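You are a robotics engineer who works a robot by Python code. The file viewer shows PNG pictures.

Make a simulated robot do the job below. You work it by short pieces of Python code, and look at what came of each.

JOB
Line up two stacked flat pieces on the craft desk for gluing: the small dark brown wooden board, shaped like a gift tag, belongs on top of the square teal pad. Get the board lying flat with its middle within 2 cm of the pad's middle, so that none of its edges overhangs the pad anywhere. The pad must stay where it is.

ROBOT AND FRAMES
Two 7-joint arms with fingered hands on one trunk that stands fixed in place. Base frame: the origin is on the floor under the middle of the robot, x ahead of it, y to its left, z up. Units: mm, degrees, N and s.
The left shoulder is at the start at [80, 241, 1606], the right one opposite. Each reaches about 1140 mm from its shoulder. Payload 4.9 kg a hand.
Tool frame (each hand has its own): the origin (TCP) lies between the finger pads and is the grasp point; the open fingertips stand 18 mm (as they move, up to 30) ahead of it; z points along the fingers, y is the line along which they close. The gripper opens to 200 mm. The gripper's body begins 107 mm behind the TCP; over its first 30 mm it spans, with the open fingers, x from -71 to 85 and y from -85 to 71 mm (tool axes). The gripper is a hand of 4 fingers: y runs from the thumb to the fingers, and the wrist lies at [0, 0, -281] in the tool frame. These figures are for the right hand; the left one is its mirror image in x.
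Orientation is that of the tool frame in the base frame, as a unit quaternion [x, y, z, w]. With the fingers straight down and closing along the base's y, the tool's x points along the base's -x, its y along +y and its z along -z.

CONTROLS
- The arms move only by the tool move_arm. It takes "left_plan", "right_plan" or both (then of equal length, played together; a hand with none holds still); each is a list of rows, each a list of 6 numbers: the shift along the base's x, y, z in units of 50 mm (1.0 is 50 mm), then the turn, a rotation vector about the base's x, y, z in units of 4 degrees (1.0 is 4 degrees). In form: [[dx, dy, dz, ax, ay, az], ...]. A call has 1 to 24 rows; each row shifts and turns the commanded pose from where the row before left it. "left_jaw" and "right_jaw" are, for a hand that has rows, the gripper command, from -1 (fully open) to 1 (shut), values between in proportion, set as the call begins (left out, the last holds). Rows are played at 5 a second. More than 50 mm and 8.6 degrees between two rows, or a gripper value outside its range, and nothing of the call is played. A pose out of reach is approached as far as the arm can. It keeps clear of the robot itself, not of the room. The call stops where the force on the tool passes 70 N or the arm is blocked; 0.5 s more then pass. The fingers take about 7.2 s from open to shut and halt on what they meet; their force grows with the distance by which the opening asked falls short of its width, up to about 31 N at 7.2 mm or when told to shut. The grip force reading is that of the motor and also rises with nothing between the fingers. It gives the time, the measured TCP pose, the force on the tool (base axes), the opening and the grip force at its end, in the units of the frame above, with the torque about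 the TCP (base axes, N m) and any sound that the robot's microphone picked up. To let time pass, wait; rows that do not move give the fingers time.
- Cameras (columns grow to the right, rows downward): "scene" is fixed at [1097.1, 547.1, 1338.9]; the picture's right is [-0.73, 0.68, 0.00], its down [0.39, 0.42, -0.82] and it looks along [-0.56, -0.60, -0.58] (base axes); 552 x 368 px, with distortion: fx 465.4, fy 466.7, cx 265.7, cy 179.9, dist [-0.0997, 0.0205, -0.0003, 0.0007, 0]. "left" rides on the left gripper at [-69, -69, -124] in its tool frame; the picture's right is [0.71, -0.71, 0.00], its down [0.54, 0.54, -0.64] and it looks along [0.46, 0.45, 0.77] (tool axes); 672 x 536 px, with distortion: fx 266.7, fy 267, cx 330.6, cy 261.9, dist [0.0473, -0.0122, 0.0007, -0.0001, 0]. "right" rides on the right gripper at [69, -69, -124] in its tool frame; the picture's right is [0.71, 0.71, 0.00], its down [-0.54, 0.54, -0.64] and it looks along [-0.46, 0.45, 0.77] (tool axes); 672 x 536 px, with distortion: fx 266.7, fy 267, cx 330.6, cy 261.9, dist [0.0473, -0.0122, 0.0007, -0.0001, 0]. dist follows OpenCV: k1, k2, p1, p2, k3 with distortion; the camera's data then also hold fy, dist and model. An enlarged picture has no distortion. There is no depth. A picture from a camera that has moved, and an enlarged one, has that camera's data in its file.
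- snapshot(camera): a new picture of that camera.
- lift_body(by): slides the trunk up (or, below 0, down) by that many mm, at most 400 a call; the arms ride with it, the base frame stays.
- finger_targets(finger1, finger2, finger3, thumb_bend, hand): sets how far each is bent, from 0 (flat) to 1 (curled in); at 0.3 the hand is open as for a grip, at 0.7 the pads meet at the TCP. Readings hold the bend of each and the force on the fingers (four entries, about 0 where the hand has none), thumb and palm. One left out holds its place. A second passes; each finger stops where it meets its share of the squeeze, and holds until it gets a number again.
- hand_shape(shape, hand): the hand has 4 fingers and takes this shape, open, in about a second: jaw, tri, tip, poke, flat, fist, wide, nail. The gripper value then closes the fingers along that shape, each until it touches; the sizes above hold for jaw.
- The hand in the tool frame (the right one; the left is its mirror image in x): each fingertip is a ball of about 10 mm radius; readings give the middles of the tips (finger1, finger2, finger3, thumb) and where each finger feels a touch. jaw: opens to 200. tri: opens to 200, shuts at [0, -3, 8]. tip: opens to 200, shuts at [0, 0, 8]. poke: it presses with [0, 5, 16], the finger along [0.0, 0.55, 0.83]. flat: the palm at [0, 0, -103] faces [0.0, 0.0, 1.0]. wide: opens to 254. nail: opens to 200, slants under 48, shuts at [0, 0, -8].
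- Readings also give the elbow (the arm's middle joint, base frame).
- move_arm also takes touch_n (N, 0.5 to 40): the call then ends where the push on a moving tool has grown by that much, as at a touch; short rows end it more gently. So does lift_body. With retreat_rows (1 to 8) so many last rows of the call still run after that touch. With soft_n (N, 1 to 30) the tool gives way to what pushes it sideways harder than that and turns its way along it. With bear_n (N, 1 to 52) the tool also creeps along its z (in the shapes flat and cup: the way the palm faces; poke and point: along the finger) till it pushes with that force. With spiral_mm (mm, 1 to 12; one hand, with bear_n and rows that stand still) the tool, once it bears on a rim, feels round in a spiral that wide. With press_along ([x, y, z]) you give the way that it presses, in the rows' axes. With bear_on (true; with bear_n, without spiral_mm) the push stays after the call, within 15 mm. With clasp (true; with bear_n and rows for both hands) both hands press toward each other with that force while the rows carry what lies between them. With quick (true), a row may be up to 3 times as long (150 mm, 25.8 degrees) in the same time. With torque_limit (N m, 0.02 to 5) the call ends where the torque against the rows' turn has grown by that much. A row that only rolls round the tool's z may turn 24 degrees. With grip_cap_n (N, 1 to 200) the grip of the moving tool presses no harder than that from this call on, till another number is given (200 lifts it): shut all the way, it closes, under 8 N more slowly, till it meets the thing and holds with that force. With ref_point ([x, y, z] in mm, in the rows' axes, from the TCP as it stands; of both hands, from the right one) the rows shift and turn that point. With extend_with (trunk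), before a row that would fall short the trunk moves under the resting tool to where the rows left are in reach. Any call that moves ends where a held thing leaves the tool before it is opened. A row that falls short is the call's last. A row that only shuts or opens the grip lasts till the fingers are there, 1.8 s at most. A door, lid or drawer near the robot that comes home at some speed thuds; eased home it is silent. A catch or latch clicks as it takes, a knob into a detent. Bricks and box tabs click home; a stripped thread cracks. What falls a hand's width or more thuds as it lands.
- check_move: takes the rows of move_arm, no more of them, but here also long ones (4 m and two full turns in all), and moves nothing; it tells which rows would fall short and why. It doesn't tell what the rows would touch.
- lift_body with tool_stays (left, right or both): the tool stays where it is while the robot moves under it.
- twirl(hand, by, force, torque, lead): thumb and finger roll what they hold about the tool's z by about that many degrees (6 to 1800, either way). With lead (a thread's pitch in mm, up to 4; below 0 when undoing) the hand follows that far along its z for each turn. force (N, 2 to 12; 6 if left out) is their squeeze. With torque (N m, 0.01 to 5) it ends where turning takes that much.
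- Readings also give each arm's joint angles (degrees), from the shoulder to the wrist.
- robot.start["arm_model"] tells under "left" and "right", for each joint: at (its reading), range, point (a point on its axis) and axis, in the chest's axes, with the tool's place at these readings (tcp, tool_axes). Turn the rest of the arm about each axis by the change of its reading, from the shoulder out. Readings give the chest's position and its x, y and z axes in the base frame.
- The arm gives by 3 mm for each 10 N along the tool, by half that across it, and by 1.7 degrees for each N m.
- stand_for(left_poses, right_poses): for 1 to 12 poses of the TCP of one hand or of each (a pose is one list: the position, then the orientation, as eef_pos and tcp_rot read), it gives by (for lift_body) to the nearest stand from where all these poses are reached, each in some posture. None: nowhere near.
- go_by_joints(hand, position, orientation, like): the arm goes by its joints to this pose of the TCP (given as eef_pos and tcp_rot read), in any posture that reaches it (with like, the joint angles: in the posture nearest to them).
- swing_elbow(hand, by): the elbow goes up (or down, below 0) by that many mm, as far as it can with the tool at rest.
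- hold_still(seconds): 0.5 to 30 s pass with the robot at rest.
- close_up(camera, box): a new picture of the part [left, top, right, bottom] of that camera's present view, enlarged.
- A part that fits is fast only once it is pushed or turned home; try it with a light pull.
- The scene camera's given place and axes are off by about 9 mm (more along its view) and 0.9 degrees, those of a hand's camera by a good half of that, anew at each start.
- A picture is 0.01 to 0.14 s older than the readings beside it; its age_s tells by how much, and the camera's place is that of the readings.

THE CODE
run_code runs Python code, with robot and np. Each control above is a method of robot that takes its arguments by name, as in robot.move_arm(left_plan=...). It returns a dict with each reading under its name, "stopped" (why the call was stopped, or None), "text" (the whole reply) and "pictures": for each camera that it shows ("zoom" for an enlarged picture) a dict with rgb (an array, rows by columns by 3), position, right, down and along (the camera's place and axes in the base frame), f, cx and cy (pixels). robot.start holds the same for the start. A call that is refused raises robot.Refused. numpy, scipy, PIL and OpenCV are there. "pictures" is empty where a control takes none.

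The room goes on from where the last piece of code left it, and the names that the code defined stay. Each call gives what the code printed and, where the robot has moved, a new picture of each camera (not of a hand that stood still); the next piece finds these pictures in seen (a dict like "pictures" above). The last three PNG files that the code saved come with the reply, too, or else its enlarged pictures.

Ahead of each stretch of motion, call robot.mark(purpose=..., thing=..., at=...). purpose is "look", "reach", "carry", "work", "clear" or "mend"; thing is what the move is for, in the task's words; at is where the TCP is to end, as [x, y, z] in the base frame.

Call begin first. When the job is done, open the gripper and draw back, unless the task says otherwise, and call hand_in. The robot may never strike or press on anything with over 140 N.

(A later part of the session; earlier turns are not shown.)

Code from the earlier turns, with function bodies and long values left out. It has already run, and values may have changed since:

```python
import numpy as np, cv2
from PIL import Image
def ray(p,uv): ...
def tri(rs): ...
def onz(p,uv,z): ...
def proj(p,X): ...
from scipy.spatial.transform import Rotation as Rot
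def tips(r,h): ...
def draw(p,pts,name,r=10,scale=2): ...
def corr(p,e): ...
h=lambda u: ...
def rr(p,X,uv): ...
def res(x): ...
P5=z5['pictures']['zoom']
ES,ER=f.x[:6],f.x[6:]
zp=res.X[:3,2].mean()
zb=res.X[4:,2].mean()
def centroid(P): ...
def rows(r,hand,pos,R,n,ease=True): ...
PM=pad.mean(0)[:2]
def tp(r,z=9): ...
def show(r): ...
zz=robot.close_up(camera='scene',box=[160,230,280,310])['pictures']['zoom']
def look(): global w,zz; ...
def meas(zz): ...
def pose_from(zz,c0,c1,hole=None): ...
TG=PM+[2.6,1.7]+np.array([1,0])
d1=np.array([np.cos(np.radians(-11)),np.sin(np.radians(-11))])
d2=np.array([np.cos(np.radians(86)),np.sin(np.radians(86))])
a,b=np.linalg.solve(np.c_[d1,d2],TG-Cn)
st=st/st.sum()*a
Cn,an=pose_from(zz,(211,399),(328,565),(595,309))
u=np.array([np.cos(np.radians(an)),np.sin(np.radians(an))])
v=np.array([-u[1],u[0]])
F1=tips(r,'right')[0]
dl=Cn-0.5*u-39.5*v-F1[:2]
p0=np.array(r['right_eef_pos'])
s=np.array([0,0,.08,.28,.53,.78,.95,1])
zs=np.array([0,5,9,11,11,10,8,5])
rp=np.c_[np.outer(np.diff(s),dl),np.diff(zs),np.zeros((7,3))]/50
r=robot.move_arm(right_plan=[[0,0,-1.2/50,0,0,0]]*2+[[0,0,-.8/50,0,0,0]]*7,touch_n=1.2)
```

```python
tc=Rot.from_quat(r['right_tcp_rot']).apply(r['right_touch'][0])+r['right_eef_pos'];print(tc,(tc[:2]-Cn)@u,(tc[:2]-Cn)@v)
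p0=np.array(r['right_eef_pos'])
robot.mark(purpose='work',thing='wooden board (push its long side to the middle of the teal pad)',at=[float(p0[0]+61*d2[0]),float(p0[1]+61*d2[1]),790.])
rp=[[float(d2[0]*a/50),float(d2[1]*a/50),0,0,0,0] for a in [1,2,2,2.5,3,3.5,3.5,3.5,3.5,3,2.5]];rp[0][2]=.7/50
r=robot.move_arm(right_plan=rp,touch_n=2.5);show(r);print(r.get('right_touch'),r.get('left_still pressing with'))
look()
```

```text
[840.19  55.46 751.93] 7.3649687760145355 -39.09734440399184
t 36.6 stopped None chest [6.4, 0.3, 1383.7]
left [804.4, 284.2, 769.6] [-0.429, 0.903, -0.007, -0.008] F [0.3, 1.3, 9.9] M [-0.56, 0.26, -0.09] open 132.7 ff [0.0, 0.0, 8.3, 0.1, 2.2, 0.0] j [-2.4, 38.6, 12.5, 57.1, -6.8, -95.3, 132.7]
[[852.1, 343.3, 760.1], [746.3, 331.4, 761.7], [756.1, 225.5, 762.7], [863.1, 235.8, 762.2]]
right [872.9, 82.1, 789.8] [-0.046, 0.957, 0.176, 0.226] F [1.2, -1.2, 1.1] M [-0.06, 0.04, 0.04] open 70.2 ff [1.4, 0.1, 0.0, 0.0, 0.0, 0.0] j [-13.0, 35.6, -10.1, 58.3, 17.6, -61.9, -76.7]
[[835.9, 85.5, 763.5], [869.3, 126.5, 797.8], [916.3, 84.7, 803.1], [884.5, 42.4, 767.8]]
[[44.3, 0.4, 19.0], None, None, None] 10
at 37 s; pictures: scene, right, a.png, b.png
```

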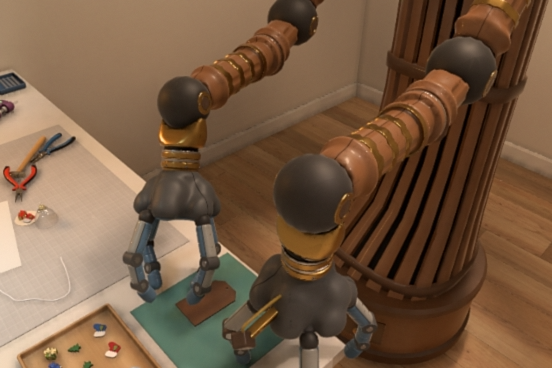

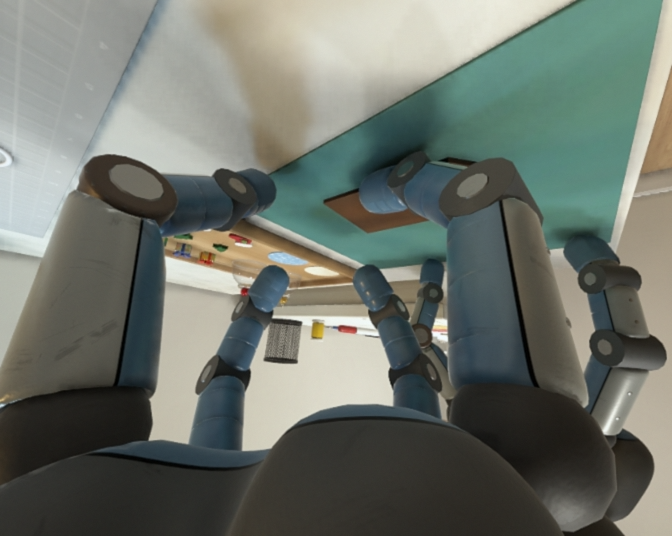

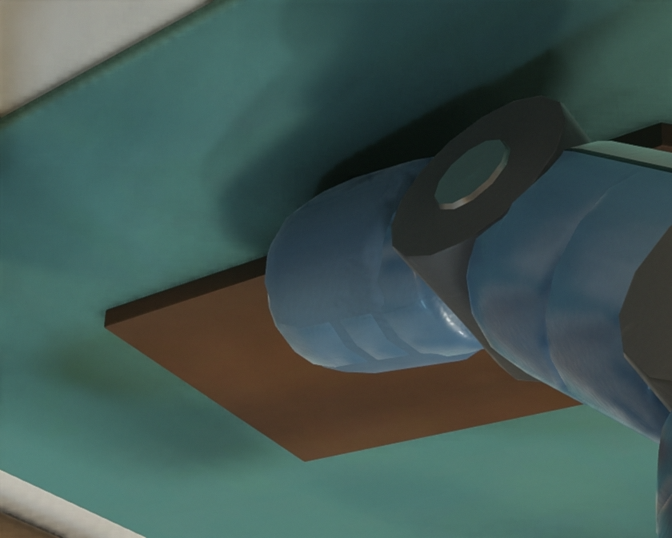

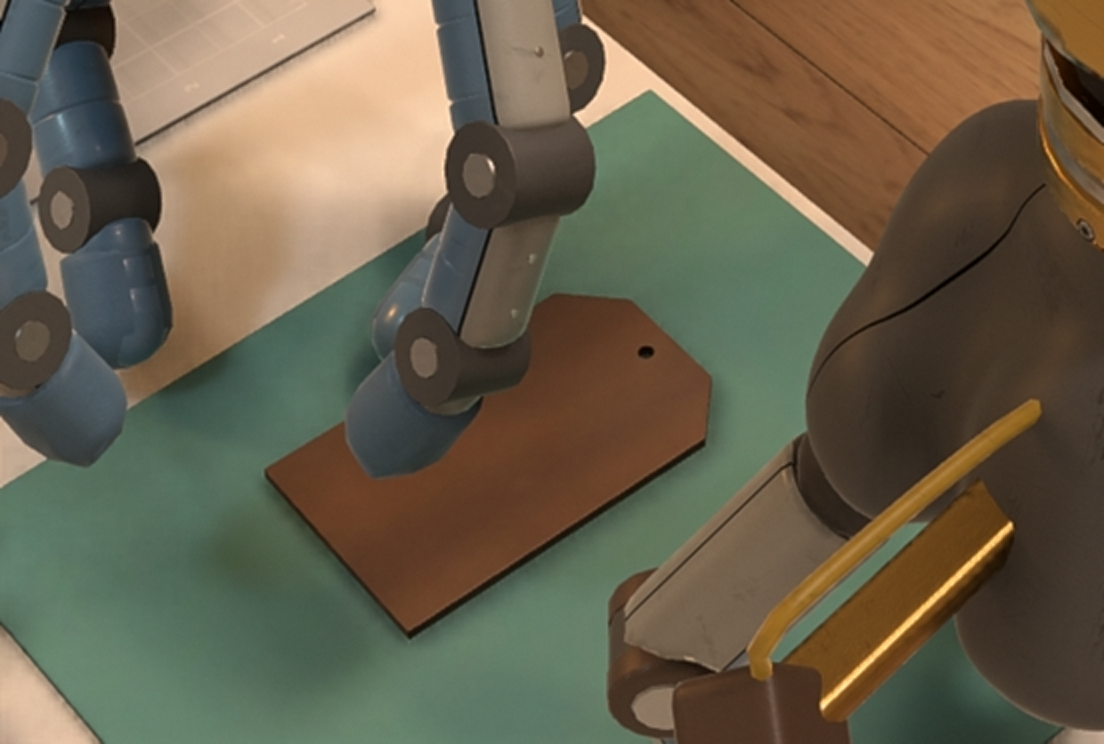

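```python
Cn,an=pose_from(zz,(265,471),(410,631),(646,351));print(Cn,an,TG-Cn)
rem=TG-Cn
st=np.array([2,3,3.5,4,4,4,4,3.5,2.5,1.5]);st=st/st.sum()
rp=[[-1/50,-2/50,.4/50,0,0,0],[-3/50,-.5/50,0,0,0,0],[-3/50,.5/50,0,0,0,0],[-.7/50,2/50,0,0,0,0]]+[[float(rem[0]*a/50),float(rem[1]*a/50),0,0,0,0] for a in st]
c=robot.check_move(right_plan=rp)['text'];print(c)
assert abs(an)<4 and 'every row' in c
r=robot.move_arm(right_plan=rp,touch_n=3.0);show(r);print(r.get('right_touch'),r.get('left_still pressing with'))
look()
```

```text
[836.58 116.42] -1.1073927517553082 [ 4.39 33.86]
every row is in reach
right fingertips at the last pose, as now bent (base frame): [[832.0, 118.0, 764.0], [865.0, 161.0, 798.0], [913.0, 119.0, 804.0], [881.0, 76.0, 769.0]]
t 39.7 stopped None chest [6.5, 0.4, 1383.7]
left [804.3, 284.2, 769.3] [-0.429, 0.903, -0.006, -0.006] F [-0.5, 0.8, 9.9] M [-0.58, 0.25, 0.03] open 131.9 ff [0.0, 0.1, 8.1, 0.0, 2.2, 0.0] j [-2.4, 38.5, 12.5, 57.3, -6.8, -95.3, 132.8]
[[852.0, 343.3, 760.2], [746.2, 331.4, 761.4], [756.1, 225.6, 762.0], [863.0, 235.8, 761.9]]
right [868.1, 116.8, 791.4] [-0.046, 0.957, 0.176, 0.226] F [0.4, -1.5, 1.0] M [0.01, 0.07, 0.01] open 69.8 ff [1.5, 0.0, 0.1, 0.1, 0.0, 0.0] j [-15.5, 37.1, -10.8, 56.0, 16.6, -60.5, -73.6]
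[[831.1, 120.2, 765.1], [864.5, 161.2, 799.4], [911.5, 119.4, 804.7], [879.7, 77.1, 769.4]]
[[45.2, 0.8, 18.7], None, None, None] 10
at 40 s; pictures: scene, right, a.png, b.png
```

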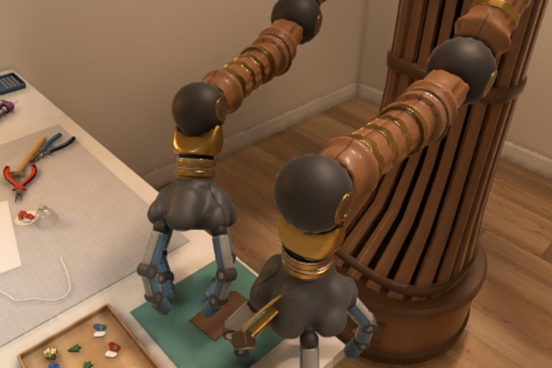

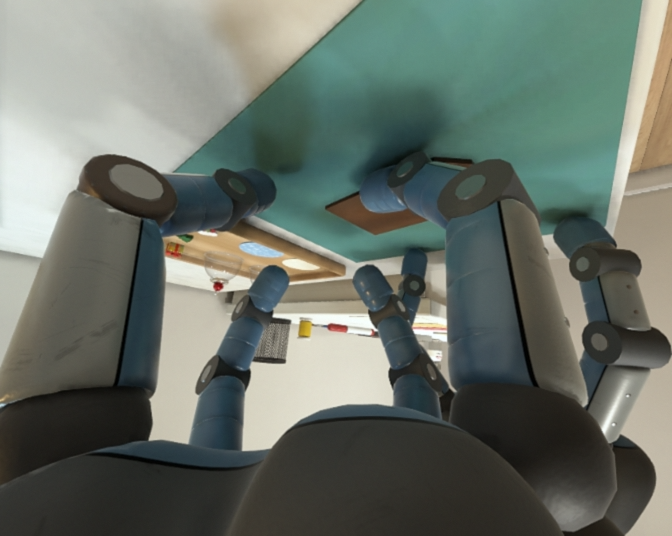

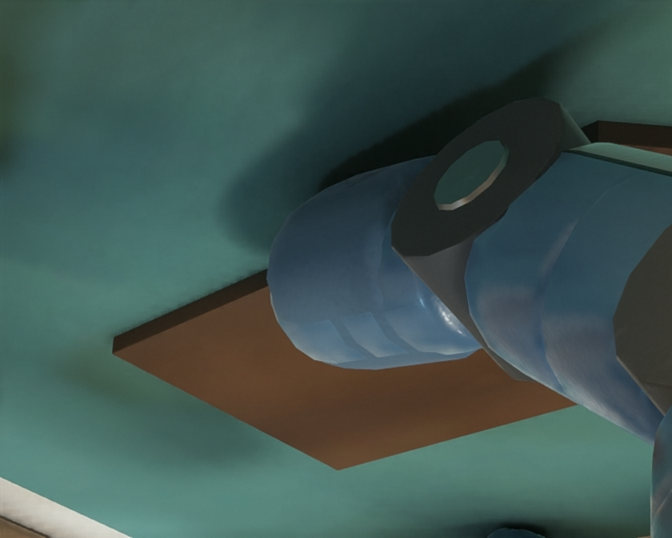

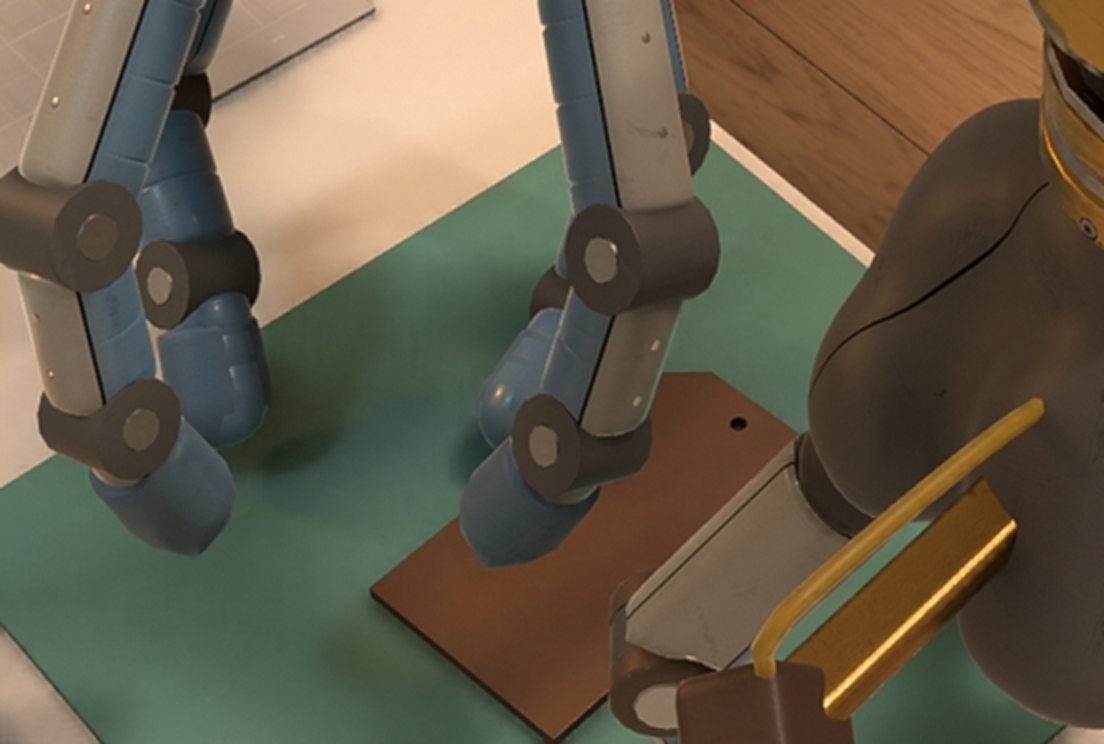

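```python
Cn,an=pose_from(zz,(370,590),(553,737),(739,423));print(Cn,an,'offset',Cn-TG)
```

```text
[834.28 151.63] 6.387141126347687 offset [-6.7   1.35]
at 40 s; pictures: none, as the robot has not moved
```

```python
robot.mark(purpose='clear',thing='wooden board and teal pad',at=[720.,-40.,950.])
lp=[[0,0,z/50,0,0,0] for z in (0,4,10,16,20)]
rp=[[0,y/50,z/50,0,0,0] for y,z in ((-2,3),(-3,7),(-3,12),(-4,16),(-5,20))]
r=robot.move_arm(left_plan=lp,right_plan=rp)
if not r['stopped']:
    lp=rows(r,'left',[660,300,940],Rot.from_quat(r['left_tcp_rot']),12);rp=rows(r,'right',[720,-40,950],Rot.from_quat(r['right_tcp_rot']),12)
    r=robot.move_arm(left_plan=lp,right_plan=rp,left_jaw=-1,right_jaw=-1)
show(r)
zf=robot.close_up(camera='scene',box=[120,230,330,368])['pictures']['zoom'];draw(zf,[],'a.png')
zg=robot.close_up(camera='scene',box=[0,150,360,368])['pictures']['zoom']
Image.fromarray(np.vstack([P5['rgb'],zg['rgb']])).save('b.png')
```

```text
t 45.9 stopped None chest [5.9, 0.2, 1385.8]
left [660.8, 300.1, 938.2] [-0.43, 0.903, 0.001, 0.0] F [0.3, -0.5, -0.2] M [0.0, 0.01, -0.05] open 199.9 ff [0.0, 0.0, 0.1, 0.1, 0.0, 0.0] j [-40.6, 44.1, 67.5, 103.0, -45.1, -114.6, 98.7]
[[730.1, 384.5, 929.7], [576.1, 369.2, 930.3], [591.4, 214.1, 929.4], [746.9, 230.5, 929.6]]
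right [718.8, -36.9, 951.1] [-0.046, 0.957, 0.177, 0.226] F [-0.3, -0.3, 0.0] M [-0.02, 0.02, 0.05] open 198.0 ff [0.1, 0.0, 0.1, 0.1, 0.0, 0.0] j [-3.8, 17.7, -8.8, 109.8, 17.6, -96.3, -75.9]
[[623.6, -34.6, 895.0], [704.2, 69.2, 979.8], [819.9, -32.4, 993.3], [740.5, -135.4, 910.2]]
at 46 s; pictures: scene, right, left, a.png, b.png
```

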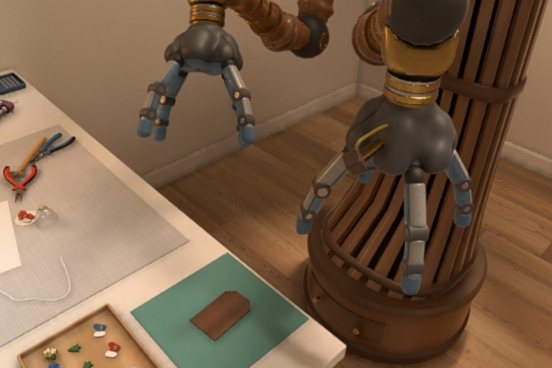

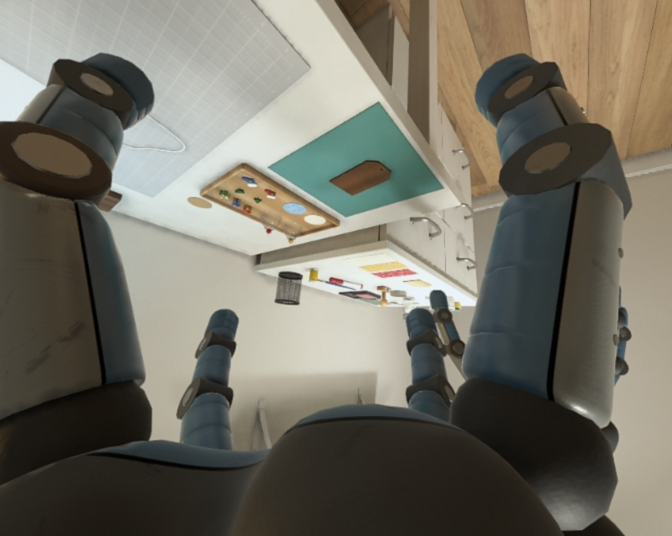

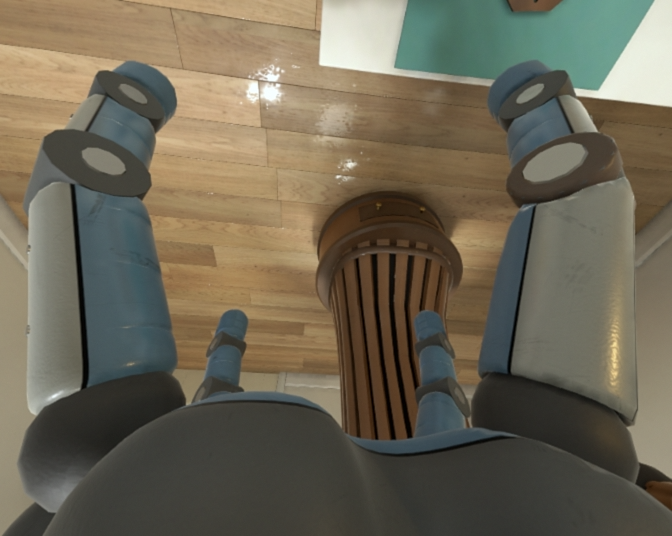

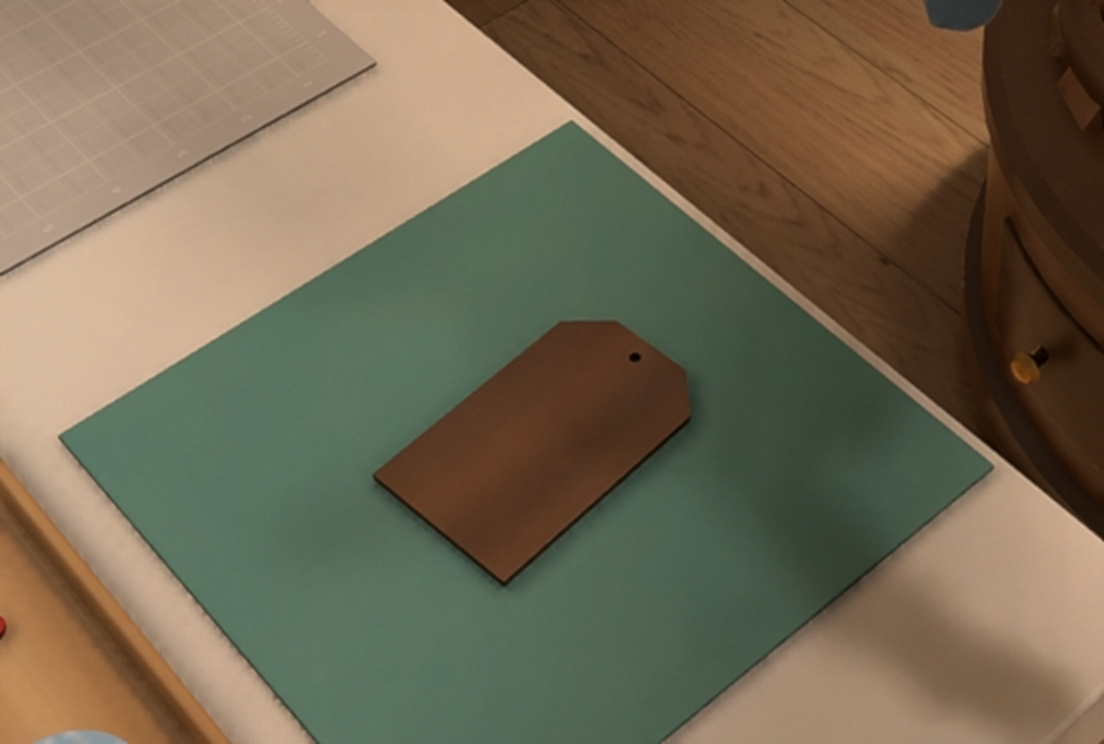

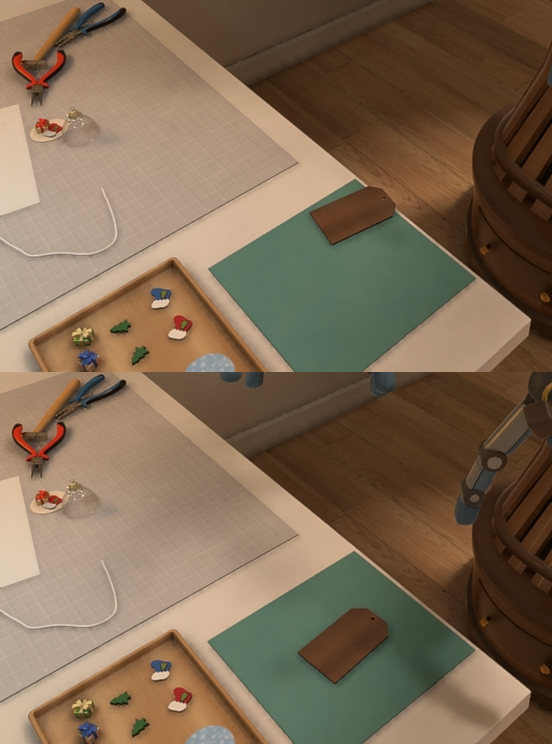

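```python
zc=corr(zf,ES)
pn=np.array([onz(zc,h(x),zp) for x in [(572,121),(993,466),(59,437)]]);po=np.array([onz(zc,x,zp) for x in [(289,60),(497,235),(31,217)]])
print('pad corner shifts',(pn-po)[:,:2]);mid=(pn[1]+pn[2])/2;print('pad middle shift',mid-(po[1]+po[2])/2)
bn=np.array([onz(zc,h(x),zb) for x in [(374,474),(504,581),(690,416),(686,371),(617,322),(559,322)]])
print('offset: centroid',centroid(bn)-mid[:2],'box middle',(bn[[0,1,3,4]].mean(0)-mid)[:2],'least margin',99-np.abs(bn-mid)[:,:2].max())
```

```text
pad corner shifts [[ 1.82 -1.34]
 [-0.86 -1.42]
 [ 1.24  0.12]]
pad middle shift [ 0.19 -0.65  0.  ]
offset: centroid [-6.92  2.05] box middle [-8.19  2.15] least margin 44.96362828630083
at 46 s; pictures: none, as the robot has not moved
```

Request:
hand_in()

```text
Handed in.
```

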